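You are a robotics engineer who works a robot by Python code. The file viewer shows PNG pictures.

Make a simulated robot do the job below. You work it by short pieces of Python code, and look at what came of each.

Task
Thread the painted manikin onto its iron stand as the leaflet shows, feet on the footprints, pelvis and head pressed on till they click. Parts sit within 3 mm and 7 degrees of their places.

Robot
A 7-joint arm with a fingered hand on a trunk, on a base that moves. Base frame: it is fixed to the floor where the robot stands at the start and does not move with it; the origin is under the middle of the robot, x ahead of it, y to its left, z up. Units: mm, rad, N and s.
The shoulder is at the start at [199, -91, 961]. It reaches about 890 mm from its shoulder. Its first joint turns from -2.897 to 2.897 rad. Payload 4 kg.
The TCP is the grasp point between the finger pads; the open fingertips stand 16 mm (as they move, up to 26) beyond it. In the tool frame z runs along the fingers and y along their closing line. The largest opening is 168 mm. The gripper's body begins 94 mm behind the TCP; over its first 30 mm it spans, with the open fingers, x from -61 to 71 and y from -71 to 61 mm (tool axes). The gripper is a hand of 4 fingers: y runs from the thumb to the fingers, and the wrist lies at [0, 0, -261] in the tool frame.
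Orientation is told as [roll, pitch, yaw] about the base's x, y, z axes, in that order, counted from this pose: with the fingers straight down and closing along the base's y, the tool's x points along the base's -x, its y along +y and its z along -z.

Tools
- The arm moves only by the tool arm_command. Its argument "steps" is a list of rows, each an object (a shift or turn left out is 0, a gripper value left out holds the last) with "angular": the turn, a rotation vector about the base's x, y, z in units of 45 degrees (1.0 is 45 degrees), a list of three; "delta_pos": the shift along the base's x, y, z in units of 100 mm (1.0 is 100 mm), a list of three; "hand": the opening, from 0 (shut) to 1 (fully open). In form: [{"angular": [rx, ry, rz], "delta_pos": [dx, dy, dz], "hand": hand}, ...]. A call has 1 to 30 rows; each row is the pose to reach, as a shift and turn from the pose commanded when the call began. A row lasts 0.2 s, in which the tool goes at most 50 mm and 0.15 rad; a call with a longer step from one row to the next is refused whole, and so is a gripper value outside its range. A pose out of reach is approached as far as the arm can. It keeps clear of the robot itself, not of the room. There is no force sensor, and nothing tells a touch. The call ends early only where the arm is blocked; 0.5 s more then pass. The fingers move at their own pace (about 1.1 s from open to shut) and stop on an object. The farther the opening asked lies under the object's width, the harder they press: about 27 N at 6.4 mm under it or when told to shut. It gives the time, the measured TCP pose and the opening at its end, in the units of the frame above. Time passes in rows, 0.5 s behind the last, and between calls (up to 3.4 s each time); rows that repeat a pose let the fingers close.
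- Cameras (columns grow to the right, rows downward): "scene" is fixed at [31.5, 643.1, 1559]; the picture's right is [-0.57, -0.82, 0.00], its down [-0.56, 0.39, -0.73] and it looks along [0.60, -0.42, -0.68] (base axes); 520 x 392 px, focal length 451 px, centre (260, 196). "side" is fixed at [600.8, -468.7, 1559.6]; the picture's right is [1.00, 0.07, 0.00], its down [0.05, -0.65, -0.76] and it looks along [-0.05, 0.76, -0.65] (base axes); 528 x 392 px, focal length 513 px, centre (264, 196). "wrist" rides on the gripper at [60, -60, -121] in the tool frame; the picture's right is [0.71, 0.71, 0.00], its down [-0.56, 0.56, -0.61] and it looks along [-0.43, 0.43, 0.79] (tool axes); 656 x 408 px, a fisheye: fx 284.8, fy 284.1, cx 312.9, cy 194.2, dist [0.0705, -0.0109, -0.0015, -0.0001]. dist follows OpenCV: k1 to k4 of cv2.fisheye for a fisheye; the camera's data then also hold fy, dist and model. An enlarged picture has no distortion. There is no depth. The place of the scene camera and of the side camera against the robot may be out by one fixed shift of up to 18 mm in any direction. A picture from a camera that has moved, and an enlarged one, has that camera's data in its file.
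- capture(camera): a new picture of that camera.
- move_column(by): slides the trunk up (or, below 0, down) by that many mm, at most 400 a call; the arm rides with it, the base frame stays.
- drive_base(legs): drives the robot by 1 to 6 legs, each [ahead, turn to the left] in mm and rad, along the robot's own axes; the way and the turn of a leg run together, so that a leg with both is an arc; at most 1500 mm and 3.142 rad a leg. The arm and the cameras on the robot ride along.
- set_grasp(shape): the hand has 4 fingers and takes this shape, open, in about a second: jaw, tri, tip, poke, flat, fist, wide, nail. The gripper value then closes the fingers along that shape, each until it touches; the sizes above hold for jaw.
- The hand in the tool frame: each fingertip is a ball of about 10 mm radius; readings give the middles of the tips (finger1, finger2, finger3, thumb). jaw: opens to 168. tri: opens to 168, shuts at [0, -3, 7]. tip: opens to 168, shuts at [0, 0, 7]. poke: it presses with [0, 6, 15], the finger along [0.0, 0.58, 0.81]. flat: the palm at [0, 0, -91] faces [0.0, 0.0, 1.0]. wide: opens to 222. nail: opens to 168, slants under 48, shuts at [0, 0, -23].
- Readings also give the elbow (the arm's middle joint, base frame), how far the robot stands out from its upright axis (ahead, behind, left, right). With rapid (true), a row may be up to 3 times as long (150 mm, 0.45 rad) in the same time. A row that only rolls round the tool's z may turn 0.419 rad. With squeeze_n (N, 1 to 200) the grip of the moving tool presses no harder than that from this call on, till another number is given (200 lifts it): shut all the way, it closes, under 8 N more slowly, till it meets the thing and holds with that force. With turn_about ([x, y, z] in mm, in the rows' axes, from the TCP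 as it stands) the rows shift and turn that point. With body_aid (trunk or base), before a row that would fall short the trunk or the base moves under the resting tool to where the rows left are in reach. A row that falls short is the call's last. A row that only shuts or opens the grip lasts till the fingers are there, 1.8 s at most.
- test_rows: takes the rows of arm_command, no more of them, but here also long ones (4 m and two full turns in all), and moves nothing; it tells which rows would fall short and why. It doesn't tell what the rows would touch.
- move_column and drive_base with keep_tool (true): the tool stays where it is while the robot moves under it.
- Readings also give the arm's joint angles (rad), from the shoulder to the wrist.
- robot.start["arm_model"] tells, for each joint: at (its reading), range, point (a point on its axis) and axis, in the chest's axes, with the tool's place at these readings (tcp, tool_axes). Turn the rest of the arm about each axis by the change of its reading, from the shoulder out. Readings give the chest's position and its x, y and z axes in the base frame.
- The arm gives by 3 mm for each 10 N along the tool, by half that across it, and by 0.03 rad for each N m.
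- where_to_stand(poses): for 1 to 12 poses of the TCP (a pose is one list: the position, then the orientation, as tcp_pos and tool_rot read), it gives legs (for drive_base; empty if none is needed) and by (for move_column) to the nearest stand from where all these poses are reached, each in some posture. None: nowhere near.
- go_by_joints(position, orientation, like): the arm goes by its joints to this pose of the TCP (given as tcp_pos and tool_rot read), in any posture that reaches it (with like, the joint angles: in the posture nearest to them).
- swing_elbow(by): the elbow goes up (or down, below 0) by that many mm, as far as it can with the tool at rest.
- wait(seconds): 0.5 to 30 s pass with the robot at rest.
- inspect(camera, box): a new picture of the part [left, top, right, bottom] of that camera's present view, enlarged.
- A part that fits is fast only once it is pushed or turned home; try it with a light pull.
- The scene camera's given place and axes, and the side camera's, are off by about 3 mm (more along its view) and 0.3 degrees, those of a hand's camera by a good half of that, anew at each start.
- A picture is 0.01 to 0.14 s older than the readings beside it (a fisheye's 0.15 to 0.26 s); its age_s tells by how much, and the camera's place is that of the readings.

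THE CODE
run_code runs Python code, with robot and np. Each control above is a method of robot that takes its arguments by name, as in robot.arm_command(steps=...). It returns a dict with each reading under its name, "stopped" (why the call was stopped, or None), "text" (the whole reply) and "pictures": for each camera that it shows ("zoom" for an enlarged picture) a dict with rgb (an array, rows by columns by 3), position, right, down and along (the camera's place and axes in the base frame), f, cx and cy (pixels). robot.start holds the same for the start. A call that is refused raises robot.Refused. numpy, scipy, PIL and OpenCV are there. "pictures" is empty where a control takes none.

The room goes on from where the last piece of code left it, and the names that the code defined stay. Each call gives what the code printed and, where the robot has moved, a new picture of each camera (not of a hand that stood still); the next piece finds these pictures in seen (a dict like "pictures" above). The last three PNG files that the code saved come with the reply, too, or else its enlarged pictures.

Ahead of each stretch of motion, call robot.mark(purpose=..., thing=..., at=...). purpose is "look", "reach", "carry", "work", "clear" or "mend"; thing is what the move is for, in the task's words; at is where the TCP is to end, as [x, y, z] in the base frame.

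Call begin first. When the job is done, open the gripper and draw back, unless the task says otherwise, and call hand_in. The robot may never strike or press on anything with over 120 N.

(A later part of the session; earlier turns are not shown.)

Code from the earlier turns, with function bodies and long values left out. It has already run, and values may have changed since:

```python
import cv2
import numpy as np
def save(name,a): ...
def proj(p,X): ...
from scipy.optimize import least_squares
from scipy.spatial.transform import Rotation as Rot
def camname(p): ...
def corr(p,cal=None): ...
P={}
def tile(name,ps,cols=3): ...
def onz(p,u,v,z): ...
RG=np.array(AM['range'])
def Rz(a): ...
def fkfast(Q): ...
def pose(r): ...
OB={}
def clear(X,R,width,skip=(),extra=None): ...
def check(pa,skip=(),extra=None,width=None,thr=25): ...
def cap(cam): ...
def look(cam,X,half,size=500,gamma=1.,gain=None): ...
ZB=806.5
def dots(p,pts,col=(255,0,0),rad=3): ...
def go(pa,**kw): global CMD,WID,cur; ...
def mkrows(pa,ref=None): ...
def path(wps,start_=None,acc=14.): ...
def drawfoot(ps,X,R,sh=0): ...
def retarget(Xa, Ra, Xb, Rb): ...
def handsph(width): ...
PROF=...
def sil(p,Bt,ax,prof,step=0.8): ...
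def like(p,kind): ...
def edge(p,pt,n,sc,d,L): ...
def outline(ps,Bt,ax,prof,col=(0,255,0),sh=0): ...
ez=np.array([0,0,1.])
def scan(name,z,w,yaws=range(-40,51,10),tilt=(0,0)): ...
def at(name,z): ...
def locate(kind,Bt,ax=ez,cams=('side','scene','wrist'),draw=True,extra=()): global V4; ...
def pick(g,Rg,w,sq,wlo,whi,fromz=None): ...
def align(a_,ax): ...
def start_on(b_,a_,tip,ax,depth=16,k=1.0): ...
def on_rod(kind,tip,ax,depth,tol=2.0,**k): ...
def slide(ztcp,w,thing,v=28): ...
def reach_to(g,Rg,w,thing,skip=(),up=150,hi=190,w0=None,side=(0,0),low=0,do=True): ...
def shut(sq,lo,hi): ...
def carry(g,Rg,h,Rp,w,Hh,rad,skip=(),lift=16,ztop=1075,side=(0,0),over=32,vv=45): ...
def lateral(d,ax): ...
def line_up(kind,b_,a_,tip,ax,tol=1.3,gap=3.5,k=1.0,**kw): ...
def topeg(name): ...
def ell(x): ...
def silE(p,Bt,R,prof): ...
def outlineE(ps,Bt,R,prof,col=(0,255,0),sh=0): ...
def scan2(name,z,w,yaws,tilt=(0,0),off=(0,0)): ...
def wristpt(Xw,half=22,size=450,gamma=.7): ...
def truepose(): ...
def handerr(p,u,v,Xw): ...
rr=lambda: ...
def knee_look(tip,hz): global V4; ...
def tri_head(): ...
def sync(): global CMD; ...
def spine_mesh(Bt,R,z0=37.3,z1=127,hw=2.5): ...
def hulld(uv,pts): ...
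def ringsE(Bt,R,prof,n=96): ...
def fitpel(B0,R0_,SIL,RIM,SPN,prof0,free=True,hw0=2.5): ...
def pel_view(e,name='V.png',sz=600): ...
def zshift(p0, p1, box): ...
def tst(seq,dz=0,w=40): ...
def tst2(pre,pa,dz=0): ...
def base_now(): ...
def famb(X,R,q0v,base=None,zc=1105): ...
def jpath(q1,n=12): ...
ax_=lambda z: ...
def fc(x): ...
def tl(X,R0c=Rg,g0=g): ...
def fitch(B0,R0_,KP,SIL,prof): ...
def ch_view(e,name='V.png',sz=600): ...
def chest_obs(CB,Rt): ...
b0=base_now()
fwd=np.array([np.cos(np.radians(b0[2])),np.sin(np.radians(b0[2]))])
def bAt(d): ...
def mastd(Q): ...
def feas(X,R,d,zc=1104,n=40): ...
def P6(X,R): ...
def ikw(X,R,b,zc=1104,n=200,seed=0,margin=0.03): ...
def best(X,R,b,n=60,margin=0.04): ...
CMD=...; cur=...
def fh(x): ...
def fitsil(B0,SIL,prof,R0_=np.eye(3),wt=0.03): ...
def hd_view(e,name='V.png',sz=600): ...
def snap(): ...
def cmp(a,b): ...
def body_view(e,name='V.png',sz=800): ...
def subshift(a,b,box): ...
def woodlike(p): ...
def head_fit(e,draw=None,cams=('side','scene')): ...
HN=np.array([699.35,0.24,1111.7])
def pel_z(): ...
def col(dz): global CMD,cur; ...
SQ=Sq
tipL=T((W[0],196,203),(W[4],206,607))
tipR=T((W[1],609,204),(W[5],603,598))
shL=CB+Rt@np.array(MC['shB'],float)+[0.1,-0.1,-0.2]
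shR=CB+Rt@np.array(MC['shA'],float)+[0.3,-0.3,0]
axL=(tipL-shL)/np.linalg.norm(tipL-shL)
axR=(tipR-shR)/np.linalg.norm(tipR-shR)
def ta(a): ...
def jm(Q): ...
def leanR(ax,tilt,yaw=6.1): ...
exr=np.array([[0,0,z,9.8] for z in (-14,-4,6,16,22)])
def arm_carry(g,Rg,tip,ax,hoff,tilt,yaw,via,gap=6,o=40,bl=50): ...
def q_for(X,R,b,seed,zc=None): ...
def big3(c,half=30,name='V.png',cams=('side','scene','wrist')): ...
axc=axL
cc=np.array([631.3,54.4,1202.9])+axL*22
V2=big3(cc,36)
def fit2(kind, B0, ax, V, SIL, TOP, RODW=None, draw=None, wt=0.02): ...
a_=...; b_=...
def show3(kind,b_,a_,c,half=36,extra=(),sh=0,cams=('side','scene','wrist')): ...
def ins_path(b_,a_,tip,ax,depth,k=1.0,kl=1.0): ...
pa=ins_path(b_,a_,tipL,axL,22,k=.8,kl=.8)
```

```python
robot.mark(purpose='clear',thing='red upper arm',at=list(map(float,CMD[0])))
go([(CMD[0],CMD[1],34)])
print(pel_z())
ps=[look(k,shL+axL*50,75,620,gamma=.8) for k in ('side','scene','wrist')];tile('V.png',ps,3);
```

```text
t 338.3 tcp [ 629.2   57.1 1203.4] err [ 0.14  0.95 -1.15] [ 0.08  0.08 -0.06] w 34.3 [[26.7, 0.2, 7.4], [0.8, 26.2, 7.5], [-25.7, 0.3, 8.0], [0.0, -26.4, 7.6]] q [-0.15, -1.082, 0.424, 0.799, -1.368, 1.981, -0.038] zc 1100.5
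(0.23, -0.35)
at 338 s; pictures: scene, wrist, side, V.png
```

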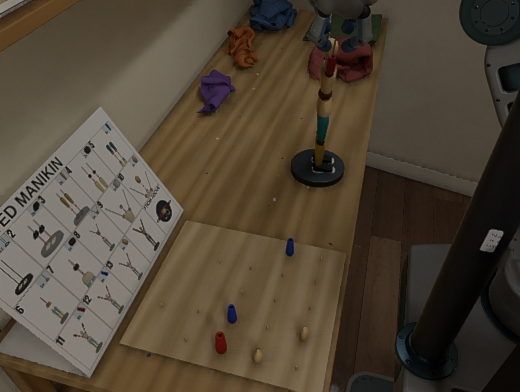

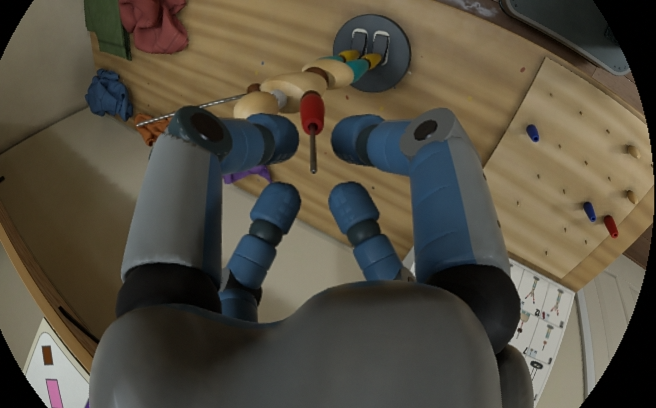

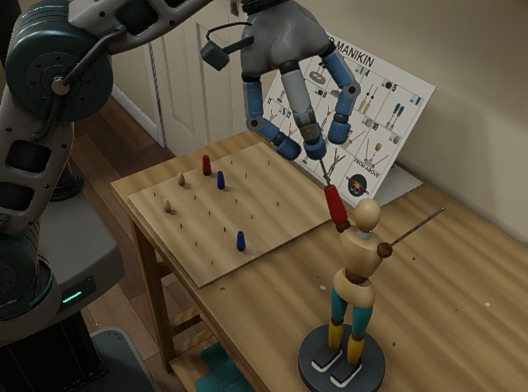

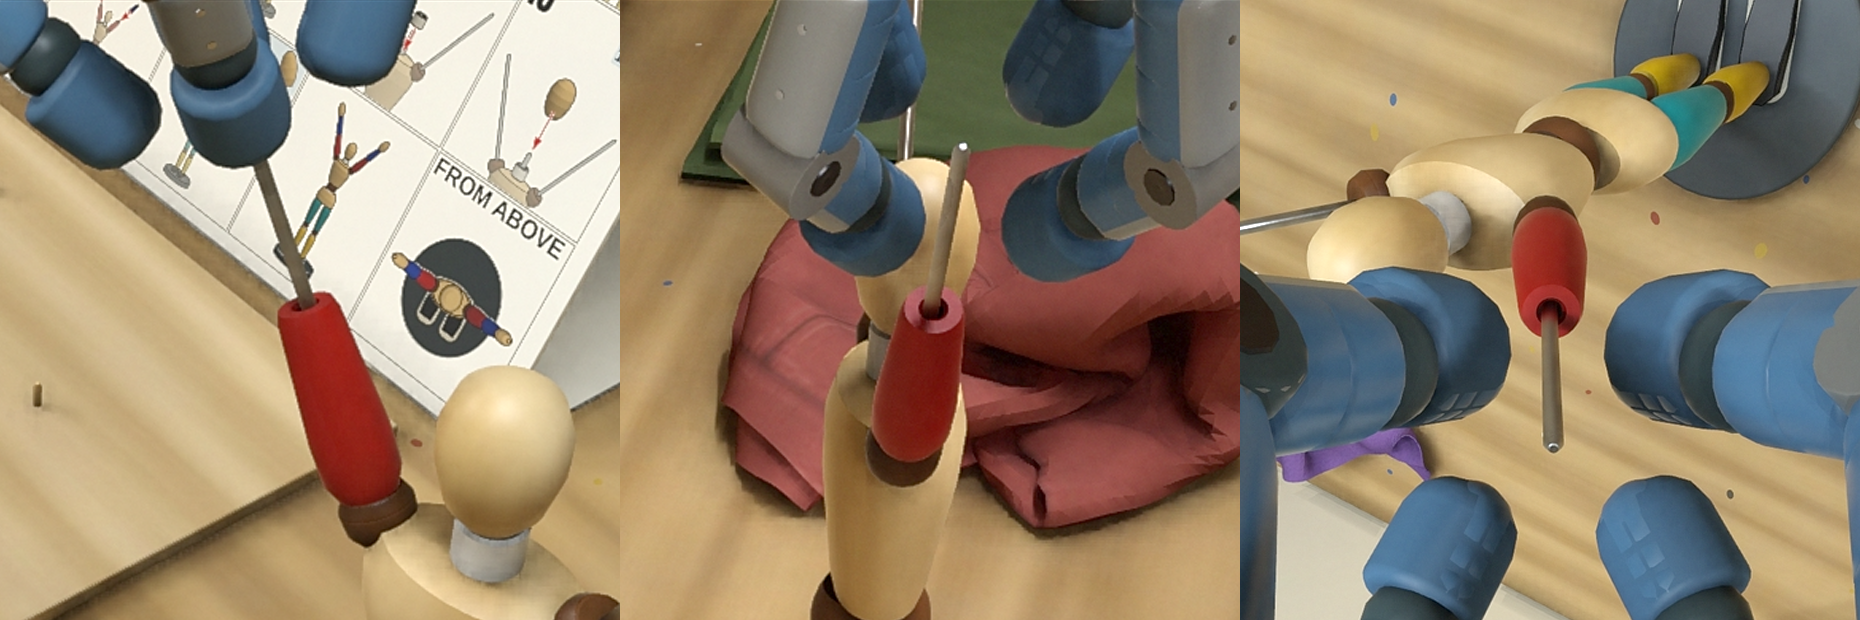

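```python
print(b0,base_now(),OB.keys(),P, exr)
print(cur['text'])
```

```text
(220.8, -67.3, np.float64(-51.2224268846956)) (79.7, 105.6, np.float64(-51.16513110518252)) dict_keys(['red1', 'blue1', 'blue2', 'hand1', 'hand2', 'head', 'pelvis', 'chest', 'peg1', 'peg2', 'peg3', 'peg4', 'peg5', 'peg6', 'leaflet', 'shinR', 'shinL', 'p_yel1', 'p_yel2', 'spine', 'p_knee1', 'kneeR', 'p_knee2', 'kneeL', 'p_teal2', 'thighR', 'p_teal1', 'thighL', 'p_waist', 'waist', 'arms', 'neck', 'p_red2']) {'teal1': array([458.69, 516.6 , 877.02]), 'teal2': array([576.86, 373.08, 877.41]), 'yel1': array([497.87, 468.64, 873.15]), 'yel2': array([484.91, 377.48, 873.31]), 'red1': array([406.13, 473.3 , 859.25]), 'red2': array([524.39, 329.83, 859.55]), 'blue1': array([445.53, 425.32, 853.3 ]), 'blue2': array([511.46, 238.79, 853.22]), 'knee1': array([552.55, 283.45, 821.71]), 'knee2': array([349.77, 297.6 , 821.19]), 'waist': array([447.58, 219.59, 825.23]), 'neck': array([388.94, 329.07, 820.41]), 'foot1': array([625.81, 416.9 , 821.59]), 'foot2': array([576.19, 269.8 , 821.44]), 'chest': array([547.87, 520.21, 869.72]), 'spine': array([409.61, 262.24, 953.05]), 'hand1': array([353.98, 429.97, 840.25]), 'hand2': array([340.84, 339.1 , 840.41]), 'bc1': array([727.86, 371.6 , 807.18]), 'bc2': array([443.94, 137.07, 806.59]), 'peg1': array([472.5 , 286.76, 819.2 ]), 'peg2': array([393.79, 382.36, 819.05]), 'peg3': array([301.77, 386.78, 819.21]), 'peg4': array([459.56, 196.13, 819.21]), 'rodLtop': array([ 684.67,   12.45, 1001.06]), 'rodRtop': array([ 714.35,  -11.49, 1000.91]), 'rodLbot': array([685.63,  11.97, 818.17]), 'rodRbot': array([715.39, -12.39, 817.82]), 'armtipA': array([601.84, 453.96, 968.22]), 'spotY': array([588.34, 151.1 , 799.94]), 'spotR': array([486.44, 142.64, 799.79]), 'spotG':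 array([664.38, 183.63, 799.64]), 'head': array([432.87, 334.52, 849.5 ])} [[  0.    0.  -14.    9.8]
 [  0.    0.   -4.    9.8]
 [  0.    0.    6.    9.8]
 [  0.    0.   16.    9.8]
 [  0.    0.   22.    9.8]]
time_s: 338.3
tcp_pos: [629.2, 57.1, 1203.4]
tool_rot: [-0.35, -0.327, 0.162]
width: 34.3
shape: jaw
fingertips: [[26.7, 0.2, 7.4], [0.8, 26.2, 7.5], [-25.7, 0.3, 8.0], [0.0, -26.4, 7.6]]
joint angles: [-0.15, -1.082, 0.424, 0.799, -1.368, 1.981, -0.038]
elbow: [371.7, -1.8, 1323.5]
joints allow a turn about the tool's z of: [3.142, -2.967]
trunk travel left (down, up): [-584.0, 6.0]
robot x, y, heading: [79.7, 105.6, -0.893]
stands out: [432.0, 255.0, 460.0, 267.0]
chest position: [79.9, 107.6, 1100.5]
chest axes: [[0.6277, -0.7785, 0.0], [0.7785, 0.6277, -0.0002], [0.0001, 0.0001, 1.0]]
at 338 s; pictures: none, as the robot has not moved
```

```python
OB['redL']=[(shL,shL+axL*53,9.8)]
side=corr(robot.start['pictures']['side'])['position'];scn=corr(robot.start['pictures']['scene'])
print(RG)
mp=np.array(base_now()[:2])+(Rz(base_now()[2])@[-63,162,0])[:2]
print('mast',mp,[ (z,proj(scn,[np.r_[mp,z]])[0].round()) for z in (400,800,1000,1100,1200,1300,1400)])
def segd(a,b,c,d):
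    s=np.linspace(0,1,40)[:,None];A=a+(b-a)*s;B=c+(d-c)*s;return np.linalg.norm(A[:,None]-B[None],axis=2).min()
def los(q,b,tgt,cam=side,zc=1104):
    _,_,p,_=fkfast(q[None]);p=p[0]@Rz(b[2]).T+np.r_[b[:2],zc]
    return min(segd(p[i],p[i+1],cam,tgt) for i in range(0,6)),p
import time;t0=time.time()
for d in (420,470,520,620):
  for tilt in (20,23,26):
    R_=leanR(axR,tilt,6.1);X=tipR+axR*7-R_[:,2]*31
    Q,E=ikw(X,R_,bAt(d),n=60,margin=0.04);k=E<1
    if k.any():
        Qk=Q[k];m=mastd(Qk);L=np.array([los(q,bAt(d),tipR)[0] for q in Qk]);j=np.argmax(np.minimum(m,L+40))
        print(d,tilt,k.sum(),'mast',m[j].round(),'los',L[j].round(),Qk[j].round(2))
    else: print(d,tilt,'none',E.min().round(1),Q[E.argmin()].round(2))
print(time.time()-t0)
```

```text
[[-2.86  2.86]
 [-2.36  2.36]
 [-1.47  2.06]
 [ 0.03  2.57]
 [-1.47  1.47]
 [-2.01  2.01]
 [-3.    3.  ]]
mast [166.39 256.26] [(400, array([369., 468.])), (800, array([407., 392.])), (1000, array([439., 329.])), (1100, array([461., 285.])), (1200, array([489., 230.])), (1300, array([526., 156.])), (1400, array([578.,  53.]))]
420 20 none 1.9 [-1.22 -0.89  0.18  1.03  0.97  1.97 -1.37]
420 23 none 7.2 [-1.15 -0.97  0.21  1.01  1.09  1.97 -1.47]
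420 26 none 13.5 [-1.09 -1.05  0.24  0.98  1.19  1.97 -1.55]
470 20 12 mast 140.0 los 62.0 [-1.2  -1.03  0.3   0.87  0.93  1.97 -1.2 ]
470 23 none 3.7 [-1.28 -0.93  0.25  0.95  1.09  1.97 -1.39]
470 26 none 9.3 [-1.2  -1.02  0.28  0.91  1.2   1.97 -1.48]
520 20 12 mast 124.0 los 79.0 [-1.26 -1.06  0.39  0.73  0.87  1.97 -1.05]
520 23 none 1.4 [-1.42 -0.86  0.3   0.87  1.08  1.97 -1.31]
520 26 none 6.2 [-1.33 -0.96  0.34  0.84  1.19  1.97 -1.4 ]
620 20 12 mast 67.0 los 87.0 [-1.75 -0.62  0.44  0.66  0.83  1.97 -0.97]
620 23 none 1.5 [-1.73 -0.63  0.43  0.68  0.99  1.97 -1.12]
620 26 none 4.2 [-1.64 -0.74  0.46  0.65  1.11  1.97 -1.21]
2.691854476928711
at 338 s; pictures: none, as the robot has not moved
```

```python
sc0=robot.start['pictures']['scene']
nrm=np.array([-fwd[1],fwd[0]])
def dn(X): v=np.array(X[:2])-b0[:2];return (v@fwd[:2]).round(),(v@nrm).round()
print('wall foot',[dn(onz(sc0,u,v,0)) for u,v in [(368,172),(430,186),(485,198)]])
print('table edge',[dn(onz(sc0,u,v,800)) for u,v in [(384,20),(367,140),(352,250),(333,388)]])
def maxtilt(b,hoff=38):
    out=None
    for tilt in (20,22,24,26,28,30):
        R_=leanR(axR,tilt,6.1);X=tipR+axR*7-R_[:,2]*(hoff-7)
        Q,E=ikw(X,R_,b,n=30,margin=0.03);k=E<.5
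        if not k.any(): break
        Qk=Q[k];m=mastd(Qk);j=m.argmax();out=(tilt,m[j].round(),los(Qk[j],b,tipR)[0].round(),Qk[j].round(2))
    return out
t0=time.time()
for dh,off in ((0,0),(20,-40),(45,-70),(90,-20),(180,0)):
  for d in (400,500,600,750):
    b=np.array(bAt(d));b[:2]+=nrm*off;b[2]+=dh
    print(dh,off,d,maxtilt(tuple(b)))
print(time.time()-t0)
```

```text
wall foot [(np.float64(1274.0), np.float64(269.0)), (np.float64(1248.0), np.float64(-52.0)), (np.float64(1230.0), np.float64(-319.0))]
table edge [(np.float64(1302.0), np.float64(332.0)), (np.float64(416.0), np.float64(305.0)), (np.float64(-2.0), np.float64(291.0)), (np.float64(-314.0), np.float64(281.0))]
0 0 400 None
0 0 500 (22, np.float64(131.0), np.float64(74.0), array([-1.26, -1.01,  0.35,  0.81,  0.99,  1.98, -1.22]))
0 0 600 (24, np.float64(82.0), np.float64(90.0), array([-1.64, -0.71,  0.42,  0.71,  1.05,  1.98, -1.19]))
0 0 750 None
20 -40 400 None
20 -40 500 None
20 -40 600 None
20 -40 750 None
45 -70 400 None
45 -70 500 None
45 -70 600 None
45 -70 750 None
90 -20 400 None
90 -20 500 (24, np.float64(366.0), np.float64(76.0), array([ 0.65, -1.34,  0.27,  0.92,  1.15,  1.98, -1.39]))
90 -20 600 (28, np.float64(360.0), np.float64(109.0), array([ 0.47, -1.32,  0.42,  0.71,  1.26,  1.98, -1.32]))
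90 -20 750 (30, np.float64(332.0), np.float64(130.0), array([ 0.  , -0.99,  0.64,  0.36,  1.12,  1.98, -1.02]))
180 0 400 None
180 0 500 None
180 0 600 (22, np.float64(337.0), np.float64(60.0), array([ 1.77, -0.82,  0.24,  0.96,  1.05,  1.98, -1.36]))
180 0 750 (22, np.float64(362.0), np.float64(88.0), array([ 1.32, -0.53,  0.44,  0.66,  0.93,  1.98, -1.07]))
7.256365537643433
at 338 s; pictures: none, as the robot has not moved
```

```python
YP=-84.
def Rpick(yaw,dl): return Rz(yaw-YP)@leanR(axR,-dl,YP)
def gpose(name,hg,R): return at(name,ZB+hg)-7*R[:,2]
for y in range(-90,46,15):
    R_=Rpick(y,6);g=gpose('red1',24,R_);m={}
    for dz in (0,8,15,30,50,80):
        for k,v in clear(g+[0,0,dz],R_,34,skip=()).items(): m[k]=min(m.get(k,1e9),v)
    q,E=q_for(g,R_,base_now(),[0.3,-1,.4,1.5,0,1,0],zc=1100)
    print(y,[(k,int(round(m[k]))) for k in sorted(m,key=m.get)[:4]],q.round(2),round(E,1))
for tl in (21,22,23):
  for d in (480,490,500):
    R_=leanR(axR,tl,YP);X=tipR+axR*(6+24)-R_[:,2]*7
    q,E=q_for(X,R_,bAt(d),[-1.26,-1.01,0.35,0.81,0.99,1.9,0.3],zc=1104);print(tl,d,q.round(2),round(E,1),los(q,bAt(d),tipR)[0].round(),mastd(q[None]).round())
```

```text
-90 [('red1', 6), ('board', 9), ('blue1', 23), ('hand1', 26)] [-0.71 -1.55  0.88  1.33  0.16  0.98  1.24] 0.0
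-75 [('red1', 6), ('board', 9), ('blue1', 14), ('hand1', 18)] [-0.7  -1.57  0.87  1.36  0.17  0.94  0.98] 0.0
-60 [('red1', 7), ('blue1', 7), ('board', 9), ('hand1', 11)] [-0.69 -1.59  0.85  1.4   0.17  0.9   0.73] 0.0
-45 [('blue1', 4), ('red1', 7), ('board', 9), ('hand1', 9)] [-0.68 -1.6   0.83  1.43  0.16  0.85  0.48] 0.0
-30 [('red1', 7), ('blue1', 9), ('board', 9), ('hand1', 14)] [-0.66 -1.6   0.81  1.46  0.14  0.82  0.22] 0.0
-15 [('red1', 7), ('board', 9), ('blue1', 18), ('hand1', 23)] [-0.64 -1.61  0.8   1.48  0.11  0.78 -0.03] 0.0
0 [('red1', 7), ('board', 9), ('blue1', 22), ('hand1', 25)] [-0.63 -1.61  0.8   1.49  0.08  0.76 -0.29] 0.0
15 [('red1', 7), ('board', 9), ('blue1', 11), ('hand1', 16)] [-0.61 -1.6   0.79  1.5   0.04  0.75 -0.54] 0.0
30 [('blue1', 0), ('red1', 7), ('board', 9), ('hand1', 10)] [-0.6  -1.58  0.79  1.49 -0.    0.75 -0.8 ] 0.0
45 [('blue1', -3), ('red1', 7), ('board', 9), ('hand1', 10)] [-0.6  -1.57  0.8   1.48 -0.04  0.76 -1.05] 0.0
21 480 [-1.34 -0.87  0.24  0.96  1.03  1.96  0.25] 1.0 60.0 [129.]
21 490 [-1.37 -0.85  0.25  0.95  1.02  1.96  0.26] 0.6 63.0 [124.]
21 500 [-1.39 -0.85  0.27  0.93  1.02  1.96  0.29] 0.2 66.0 [121.]
22 480 [-1.32 -0.9   0.25  0.95  1.07  1.96  0.21] 2.6 62.0 [131.]
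22 490 [-1.35 -0.89  0.26  0.94  1.07  1.96  0.23] 2.1 65.0 [126.]
22 500 [-1.37 -0.87  0.27  0.92  1.06  1.96  0.25] 1.7 68.0 [122.]
23 480 [-1.29 -0.93  0.26  0.94  1.11  1.96  0.18] 4.3 64.0 [133.]
23 490 [-1.32 -0.92  0.27  0.92  1.11  1.96  0.2 ] 3.8 66.0 [128.]
23 500 [-1.35 -0.91  0.28  0.91  1.1   1.96  0.22] 3.3 69.0 [124.]
at 338 s; pictures: none, as the robot has not moved
```

```python
R_=leanR(axR,21,YP);X=tipR+axR*(6+24)-R_[:,2]*7
for d in (460,490,520):
    q,E=q_for(X,R_,bAt(d),[-1.26,-1.01,0.35,0.81,0.99,1.9,0.3],zc=1104);L,p=los(q,bAt(d),tipR)
    print(d,E.round(1),[segd(p[i],p[i+1],side,tipR).round() for i in range(6)]);print(p.round());print(proj(corr(robot.start['pictures']['side']),p).round().T)
print(proj(corr(robot.start['pictures']['side']),[tipR]),proj(scn,[tipR,tipR+axR*7,tipR+axR*20]))
qn=np.array(cur['joint angles']);L,p=los(qn,base_now(),tipR,zc=1100.5)
s_=cap('side');im=s_['rgb'].astype(np.uint8).copy();im=cv2.resize(im,None,fx=2,fy=2)
uv=proj(corr(s_),p);print(p.round(),uv.round())
for u,v in uv:
    if abs(u)<2000 and abs(v)<2000: cv2.circle(im,(int(u*2),int(v*2)),6,(255,0,255),-1)
save('V.png',im*1.0)
```

```text
460 2.0 [np.float64(364.0), np.float64(303.0), np.float64(74.0), np.float64(54.0), np.float64(161.0), np.float64(166.0)]
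[[ 546. -473.  944.]
 [ 700. -409. 1024.]
 [ 700. -409. 1104.]
 [ 726. -319. 1352.]
 [ 778. -141. 1460.]
 [ 849. -124. 1473.]
 [ 830. -108. 1408.]]
[[184. 392. 412. 543. 596. 722. 624.]
 [801. 693. 677. 338. -27. -58.  38.]]
490 0.6 [np.float64(371.0), np.float64(311.0), np.float64(84.0), np.float64(63.0), np.float64(161.0), np.float64(168.0)]
[[ 565. -496.  944.]
 [ 713. -420. 1024.]
 [ 713. -420. 1104.]
 [ 737. -322. 1349.]
 [ 780. -144. 1459.]
 [ 851. -124. 1474.]
 [ 832. -108. 1408.]]
[[203. 412. 436. 567. 603. 725. 626.]
 [853. 716. 703. 349. -25. -58.  37.]]
520 0.0 [np.float64(388.0), np.float64(329.0), np.float64(101.0), np.float64(76.0), np.float64(158.0), np.float64(168.0)]
[[ 584. -519.  944.]
 [ 733. -445. 1024.]
 [ 733. -445. 1104.]
 [ 753. -328. 1340.]
 [ 784. -150. 1457.]
 [ 852. -123. 1474.]
 [ 832. -108. 1408.]]
[[224. 446. 478. 601. 613. 726. 627.]
 [910. 770. 766. 372. -17. -59.  37.]]
[[444.1  208.14]] [[331.7    2.86]
 [331.93  -0.63]
 [332.36  -7.14]]
[[ 117.   59.  941.]
 [ 240.  -53. 1021.]
 [ 240.  -53. 1101.]
 [ 372.   -7. 1325.]
 [ 548.   55. 1431.]
 [ 537.  129. 1436.]
 [ 562.  109. 1374.]] [[-17. 260.]
 [  9. 287.]
 [-12. 245.]
 [ 61.  61.]
 [241. -68.]
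 [238. -92.]
 [260. -23.]]
at 338 s; pictures: V.png
```

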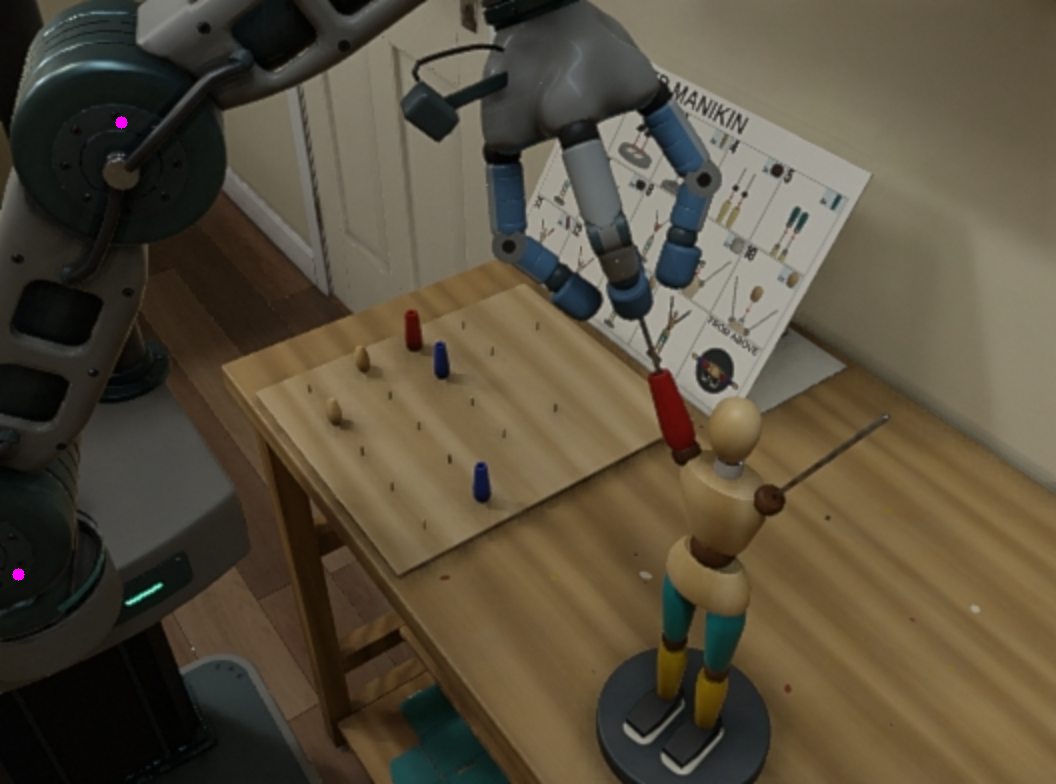

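```python
Rg=Rpick(-3,6.5);g=gpose('red1',24,Rg)
def leave(tip,ax,back=30):
    # waypoints that back the open hand off a rod tip
    X=CMD[0];s=(X-tip)@ax;return X+ax*max(back-s,0)
X1=leave(tipL,axL,33)
outL=np.r_[axL[:2]/np.linalg.norm(axL[:2]),0]
pa=path([(X1,leanR(axL,26,6.1),34,6,14),(X1+outL*60+[0,0,4],leanR(axL,18,6.1),34,25,32),(np.r_[g[:2]+[25,-45],1020],Rg,34,70,45),(g+[0,0,62],Rg,34,20,40),(g,Rg,34,0,16)],acc=11)
ok=check(pa,skip=('board',));print(g)
if ok:
    robot.mark(purpose='reach',thing='red upper arm',at=list(map(float,g)))
    go(pa);print(pel_z())
    axc=ez;V=big3(at('red1',ZB+28),40)
```

```text
24 rows; clearances {'red1': (np.float64(6.8), 23), 'board': (np.float64(9.2), 23), 'arms': (np.float64(15.0), 0), 'blue1': (np.float64(23.3), 23)}
would fall short: row 21, 22, 23, 24 (row 21: joint 4, 5 at its end (1 is at the shoulder); short by 20.0 mm and 0.017 rad; another posture of the arm reaches the last pose; with body_aid the robot looks for a place from which the rows are in reach)
[405.54 472.77 837.46]
at 338 s; pictures: scene, wrist, side
```

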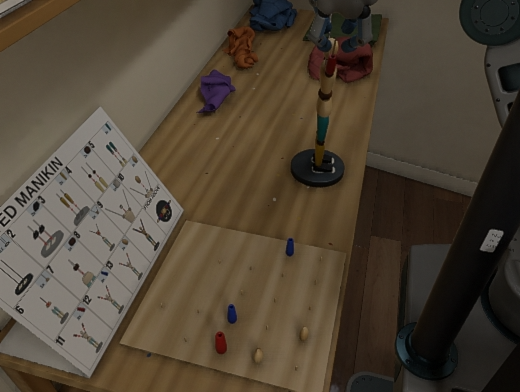

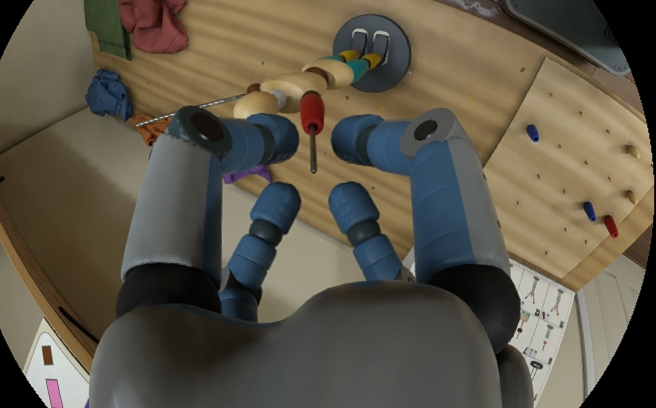

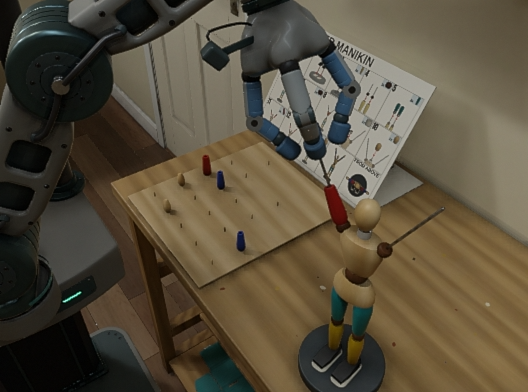

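```python
def tpa(pa): return robot.test_rows(steps=mkrows(pa))['text'].split('\n')[0][:150]
for via,tl in (([545,215,1180],0),([500,200,1150],0),([470,280,1050],0),([440,330,1000],0),([420,250,1080],0)):
  for y in (-3,-88):
    Rg=Rpick(y,6.5);g=gpose('red1',24,Rg)
    pa=path([(X1,leanR(axL,26,6.1),34,6,14),(X1+outL*45+[0,0,2],leanR(axL,18,6.1),34,25,32),(via,leanR(axL,tl,(6.1+y)/2),34,60,45),(g+[0,0,75],Rg,34,30,45),(g,Rg,34,0,16)],acc=11)
    print(via,y,len(pa),tpa(pa[:30]))
```

```text
[545, 215, 1180] -3 24 every row is in reach
[545, 215, 1180] -88 28 every row is in reach
[500, 200, 1150] -3 24 would fall short: row 20, 21, 22, 23, 24 (row 20: joint 4, 5 at its end (1 is at the shoulder); short by 8.0 mm and 0.0 rad; another posture of the ar
[500, 200, 1150] -88 28 every row is in reach
[470, 280, 1050] -3 24 would fall short: row 20, 21, 22, 23, 24 (row 20: joint 4, 5 at its end (1 is at the shoulder); short by 8.0 mm and 0.0 rad; another posture of the ar
[470, 280, 1050] -88 25 every row is in reach
[440, 330, 1000] -3 24 would fall short: row 20, 21, 22, 23, 24 (row 20: joint 4, 5 at its end (1 is at the shoulder); short by 8.0 mm and 0.0 rad; another posture of the ar
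[440, 330, 1000] -88 27 every row is in reach
[420, 250, 1080] -3 25 would fall short: row 21, 22, 23, 24, 25 (row 21: joint 4, 5 at its end (1 is at the shoulder); short by 8.0 mm and 0.0 rad; another posture of the ar
[420, 250, 1080] -88 26 every row is in reach
at 338 s; pictures: scene, wrist, side
```

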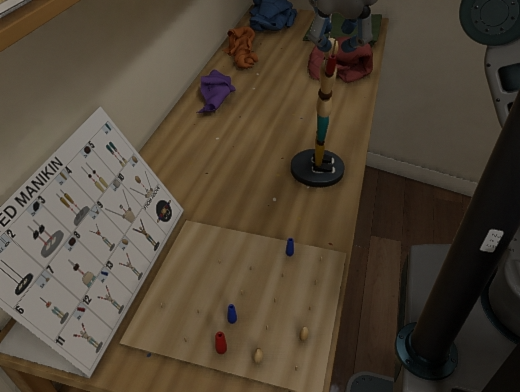

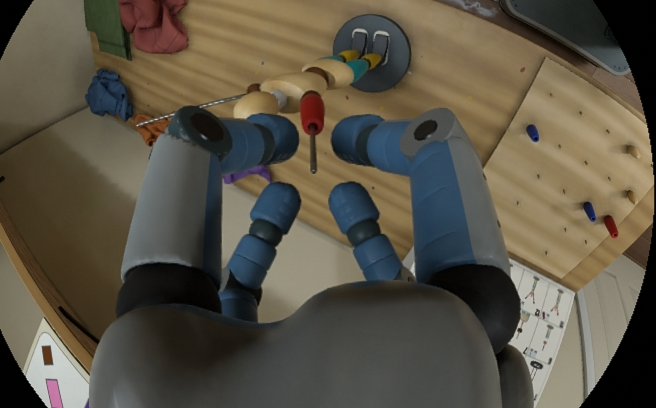

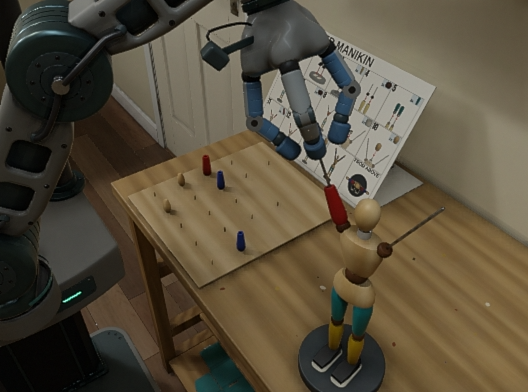

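```python
y=-88;Rg=Rpick(y,6.5);g=gpose('red1',24,Rg)
pa=path([(X1,leanR(axL,26,6.1),34,6,14),(X1+outL*45+[0,0,2],leanR(axL,18,0),34,25,32),([470,280,1060],leanR(axL,0,-58),34,60,45),(g+[0,0,75],Rg,34,30,45),(g,Rg,34,0,16)],acc=11)
ok=check(pa,skip=('board',));print(g)
if ok:
    robot.mark(purpose='reach',thing='red upper arm',at=list(map(float,g)))
    go(pa);print(pel_z())
    axc=ez;V=big3(at('red1',ZB+28),40)
```

```text
27 rows; clearances {'red1': (np.float64(6.5), 26), 'board': (np.float64(9.2), 26), 'arms': (np.float64(14.9), 0), 'blue1': (np.float64(22.2), 26)}
every row is in reach
[405.55 473.84 837.46]
t 344.2 tcp [407.1 475.9 836.4] err [ 1.55  2.06 -1.06] [ 0.06  0.13 -0.06] w 34.6 [[26.7, 0.2, 7.4], [0.8, 26.2, 7.5], [-26.8, 0.5, 7.4], [0.0, -26.4, 7.6]] q [-0.635, -1.456, 1.576, 0.024, -1.459, 1.674, 2.625] zc 1103.1
(0.18, -0.35)
at 344 s; pictures: scene, wrist, side, V.png
```

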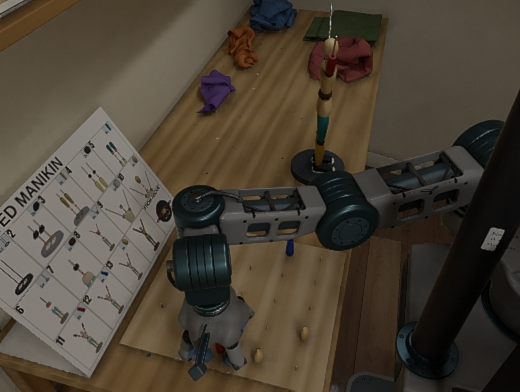

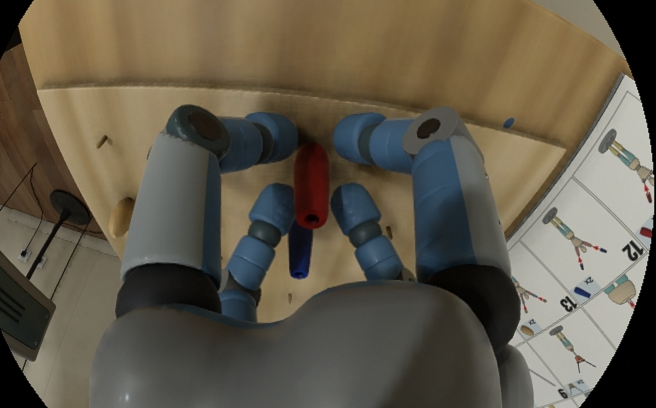

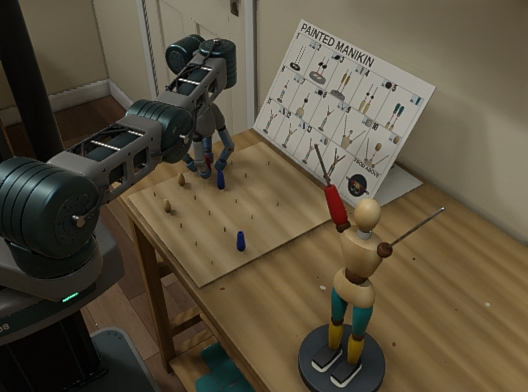

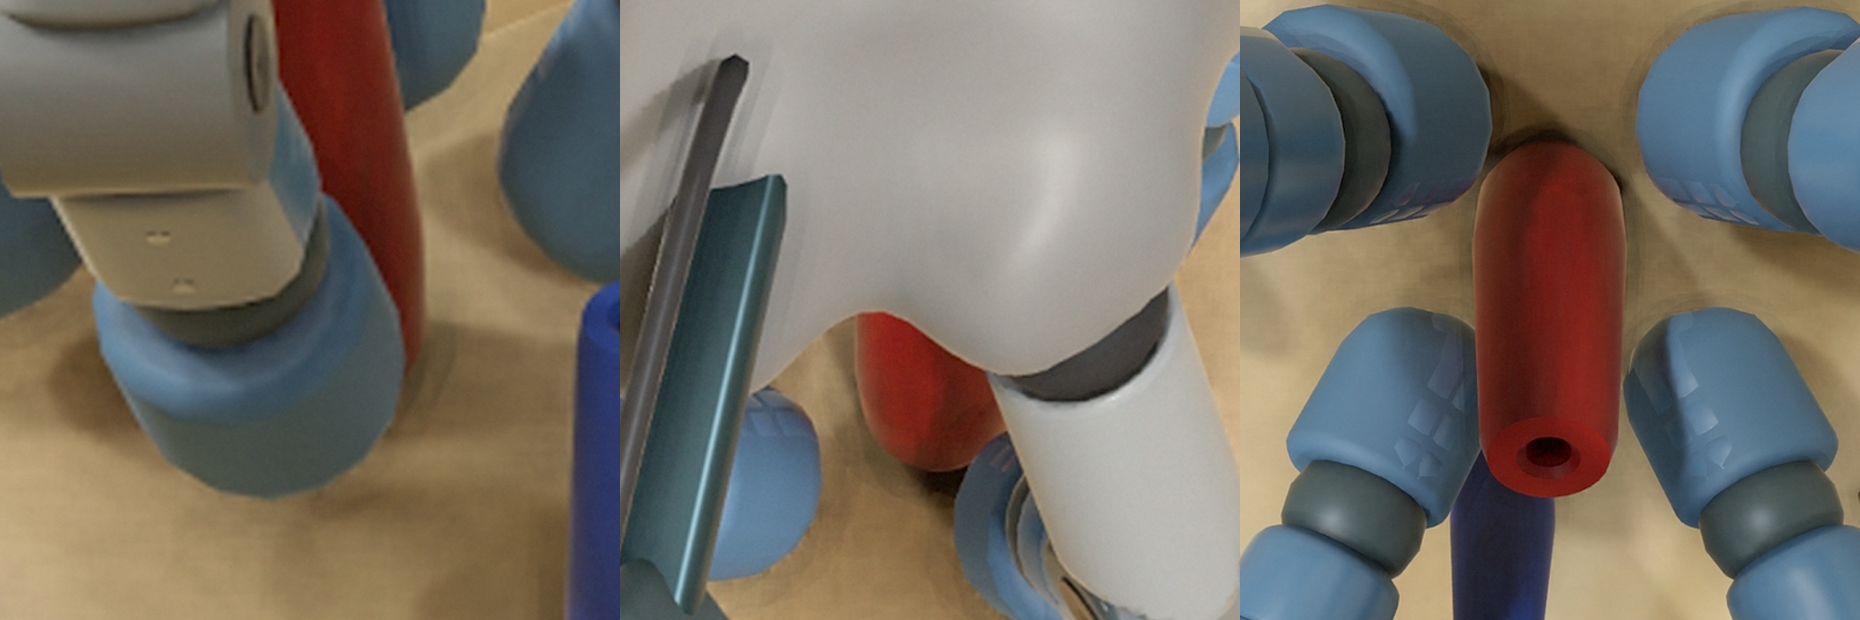

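```python
f3=np.r_[fwd[:2],0];n3=np.r_[nrm,0]
def dnow(): return (np.array(base_now()[:2])-b0[:2])@fwd[:2]
def DN(d,n,z): return np.r_[b0[:2],0]+f3*d+n3*n+[0,0,z]
DR=495;shift=f3*(DR-dnow());print(dnow(),shift)
Rh=leanR(axR,21.3,YP);hR=tipR+axR*(7+24)-Rh[:,2]*7;print(hR,dn(hR))
outR=np.r_[axR[:2]/np.linalg.norm(axR[:2]),0]
for cn,cz,ct in ((330,1235,12),(350,1235,18),(300,1230,10),(350,1230,0)):
    cp=DN(dn(hR)[0]+15,cn,cz)-shift;Rcp=leanR(axR,ct,YP)
    p1=path([(g+[0,0,18],Rg,0,0,10),(g+[0,0,150]-n3*50,Rg,0,60,42),(cp,Rcp,0,0,42)],start_=(g,Rg,0),acc=10)
    p2=path([(hR-shift+[0,0,5],Rh,0,4,25),(hR-shift,Rh,0,0,8)],start_=(cp,Rcp,0),acc=10)
    print(cn,cz,ct,len(p1),len(p2),tpa((p1+p2)[:30]))
```

```text
-223.16067884539552 [ 449.78 -559.87    0.  ]
[ 779.68  -64.78 1231.13] (np.float64(348.0), np.float64(437.0))
330 1235 12 17 8 would fall short: row 13, 14, 15, 16, 17, 18, 19, 20, 21, 22, 23, 24, 25 (row 13: the arm can't take that pose from this posture; short by 26.0 mm and
350 1235 18 17 7 would fall short: row 13, 14, 15, 16, 17, 18, 19, 20, 21, 22, 23, 24 (row 13: joint 5 at its end (1 is at the shoulder); short by 24.0 mm and 0.035 ra
300 1230 10 17 9 would fall short: row 13, 14, 15, 16, 17, 18, 19, 20, 21, 22, 23, 24, 25, 26 (row 13: joint 5 at its end (1 is at the shoulder); short by 20.0 mm and 
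350 1230 0 17 8 every row is in reach
at 344 s; pictures: scene, wrist, side
```

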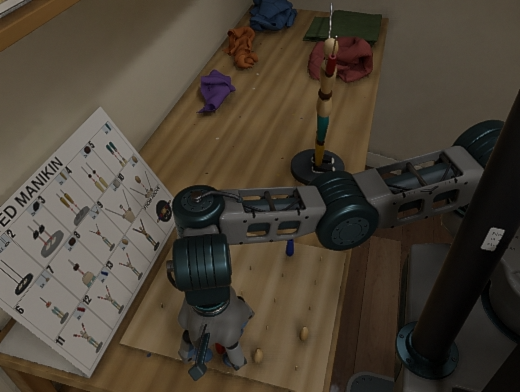

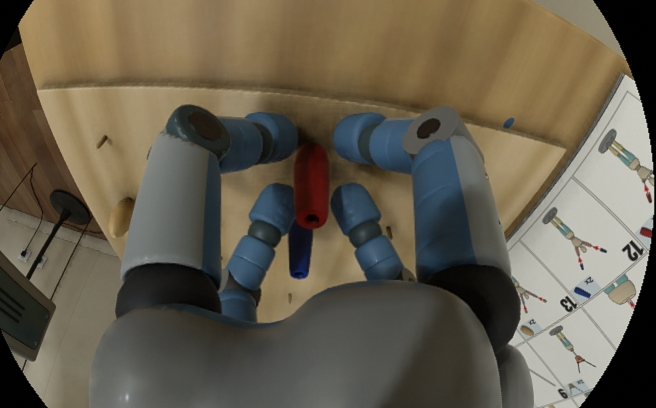

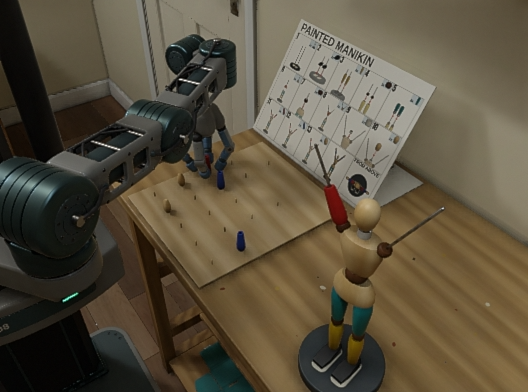

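```python
g2=g-[1.0,1.6,-0.3]
sel=None
for cn,cz,ct in ((335,1238,-3),(340,1236,0),(340,1230,0),(350,1230,0)):
    cp=DN(dn(hR)[0]+15,cn,cz)-shift;Rcp=leanR(axR,ct,YP)
    p1=path([(g2+[0,0,18],Rg,0,0,10),(g2+[0,0,150]-n3*50,Rg,0,60,42),(cp,Rcp,0,0,42)],start_=(g2,Rg,0),acc=10)
    p2=path([(hR-shift+[0,0,5],Rh,0,4,25),(hR-shift,Rh,0,0,8)],start_=(cp,Rcp,0),acc=10)
    t_=tpa(([(g2,Rg,0)]+p1+p2)[:30]);print(cn,cz,ct,len(p1),len(p2),t_)
    if t_.startswith('every'): sel=1;break
if sel:
    robot.mark(purpose='reach',thing='red upper arm',at=list(map(float,g2)))
    go([(g2,Rg,30)]);
    if shut(3,14,22):
        print('rr',rr())
        topeg('red1')
        robot.mark(purpose='carry',thing='red upper arm',at=list(map(float,cp)))
        go(p1);print(rr())
        X,R=pose(cur);aT=Rg.T@ez;bT=Rg.T@(at('red1',ZB)-g)
        b_,a_=locate('red',X+R@bT,R@aT)
        print('in tool',R.T@(b_-X),R.T@a_,'planned',bT,aT)
```

```text
335 1238 -3 17 9 every row is in reach
t 344.8 tcp [404.6 474.  835.6] err [ 0.05  1.76 -2.16] [ 0.    0.25 -0.07] w 34.0 [[22.2, 0.0, 5.8], [0.2, 23.2, 5.1], [-24.0, 0.3, 5.3], [0.8, -25.3, 5.7]] q [-0.621, -1.471, 1.571, 0.031, -1.459, 1.674, 2.628] zc 1102.9
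t 346.1 tcp [404.8 474.2 835.7] err [ 0.25  1.96 -2.06] [ 0.    0.25 -0.07] w 17.3 [[16.7, 0.0, 7.3], [0.3, 19.5, 7.2], [-17.9, 0.3, 6.1], [-0.3, -16.8, 6.1]] q [-0.621, -1.47, 1.571, 0.031, -1.459, 1.674, 2.627] zc 1102.9
rr 17.726874925917677
t 350.0 tcp [ 260.4  422.5 1238.2] err [0.88 3.11 0.2 ] [-0.19  0.15 -0.25] w 17.0 [[16.7, 0.0, 7.3], [0.0, 17.8, 6.3], [-17.9, 0.3, 6.1], [0.5, -17.6, 6.8]] q [-1.23, -1.286, 0.106, 1.077, -0.089, 1.997, 1.604] zc 1101.2
17.50240365756354
bottom [ 260.4   419.6  1209.85] axis tilt [-2.43 -3.1   0.01] wshift [-1.92 -0.29 -0.59] score [np.float64(0.14), np.float64(0.43), np.float64(0.48)]
in tool [-1.75 -1.25 28.41] [-0.03  0.03 -1.  ] planned [ 1.92 -1.92 30.85] [-0.08  0.08 -0.99]
at 350 s; pictures: scene, wrist, side, V.png
```

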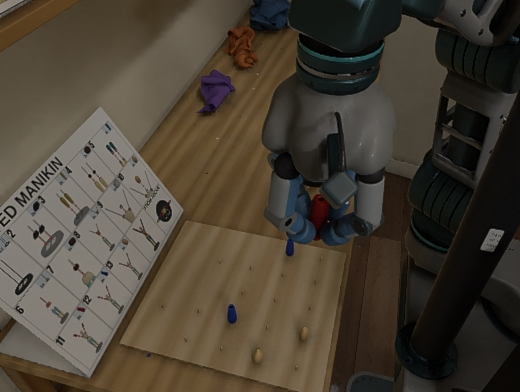

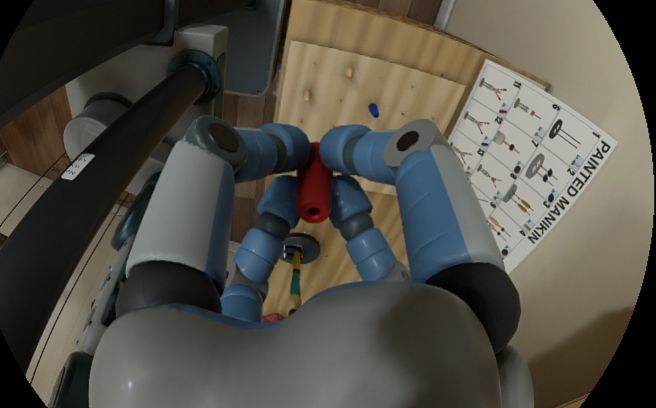

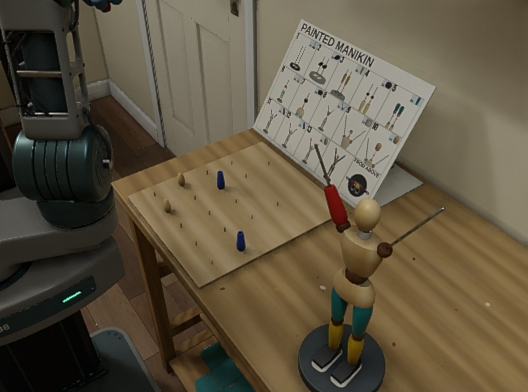

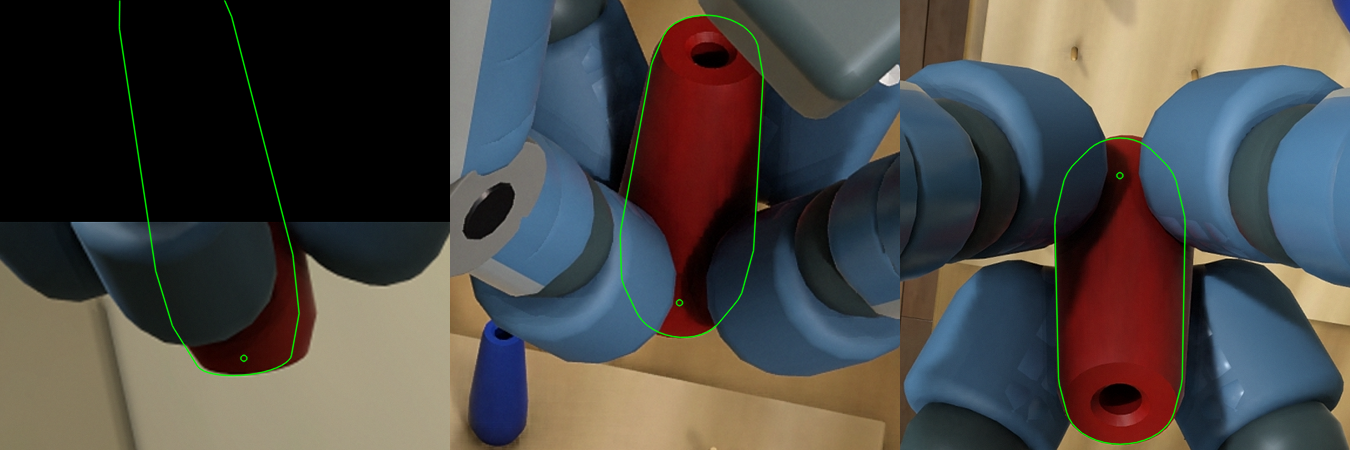

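```python
robot.mark(purpose='carry',thing='red upper arm',at=list(map(float,hR)))
cur=robot.drive_base(legs=[[float(DR-dnow()),0.0]])
print(cur['stopped'],cur['robot x, y, heading'],dn(base_now()),cur['tcp_pos'],cur['joint angles'],cur['time_s'])
CMD=sync();print(pel_z())
```

```text
None [535.4, -451.7, -0.892] (np.float64(497.0), np.float64(5.0)) [712.8, -136.9, 1238.5] [-1.229, -1.286, 0.108, 1.077, -0.089, 1.995, 1.604] 353.9
sync: book [ 259.52  419.39 1238.  ] true [ 713.38 -137.62 1239.2 ] read [ 712.8 -136.9 1238.5]
(-0.0, -0.05)
at 354 s; pictures: scene, wrist, side, 1327_zoom.png
```

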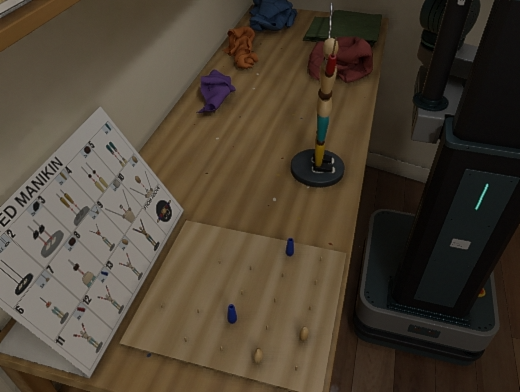

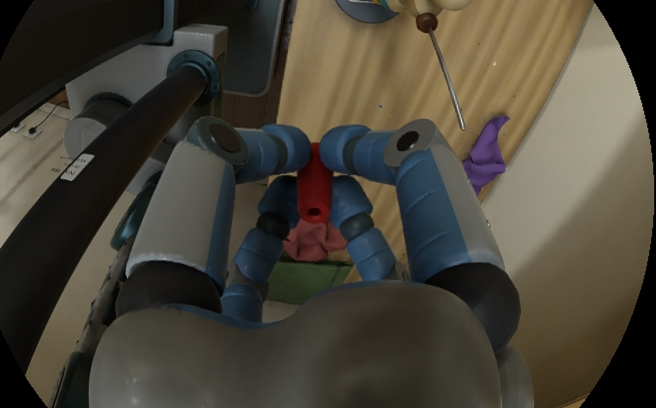

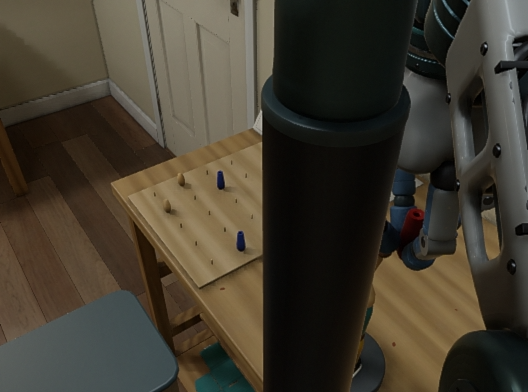

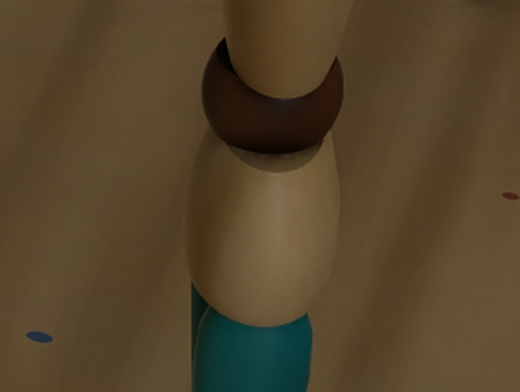

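```python
S_=snap();print(cmp(SQ,S_))
head_fit(HN,cams=('scene',))
ps=[dict(SQ[1]),dict(S_[1])];tile('V1.png',ps,2)
ps=[look('scene',(tipR+shR)/2+[0,0,10],60,620,gamma=.8),look('wrist',(tipR+shR)/2,70,620,gamma=.8),look('scene',(tipL+shL)/2+[0,0,10],60,620,gamma=.8)]
for p in ps: dots(p,[tipR,shR,tipL],(255,0,255))
V=tile('V.png',ps,3)
```

```text
('head', (0, 0, 0.96), 'pelvis', (1, 1, 0.89), 'stand', (0, 0, 0.94))
head bottom [ 455.77  236.69 1266.43] n [2] mad 0.0
at 354 s; pictures: V1.png, V.png
```

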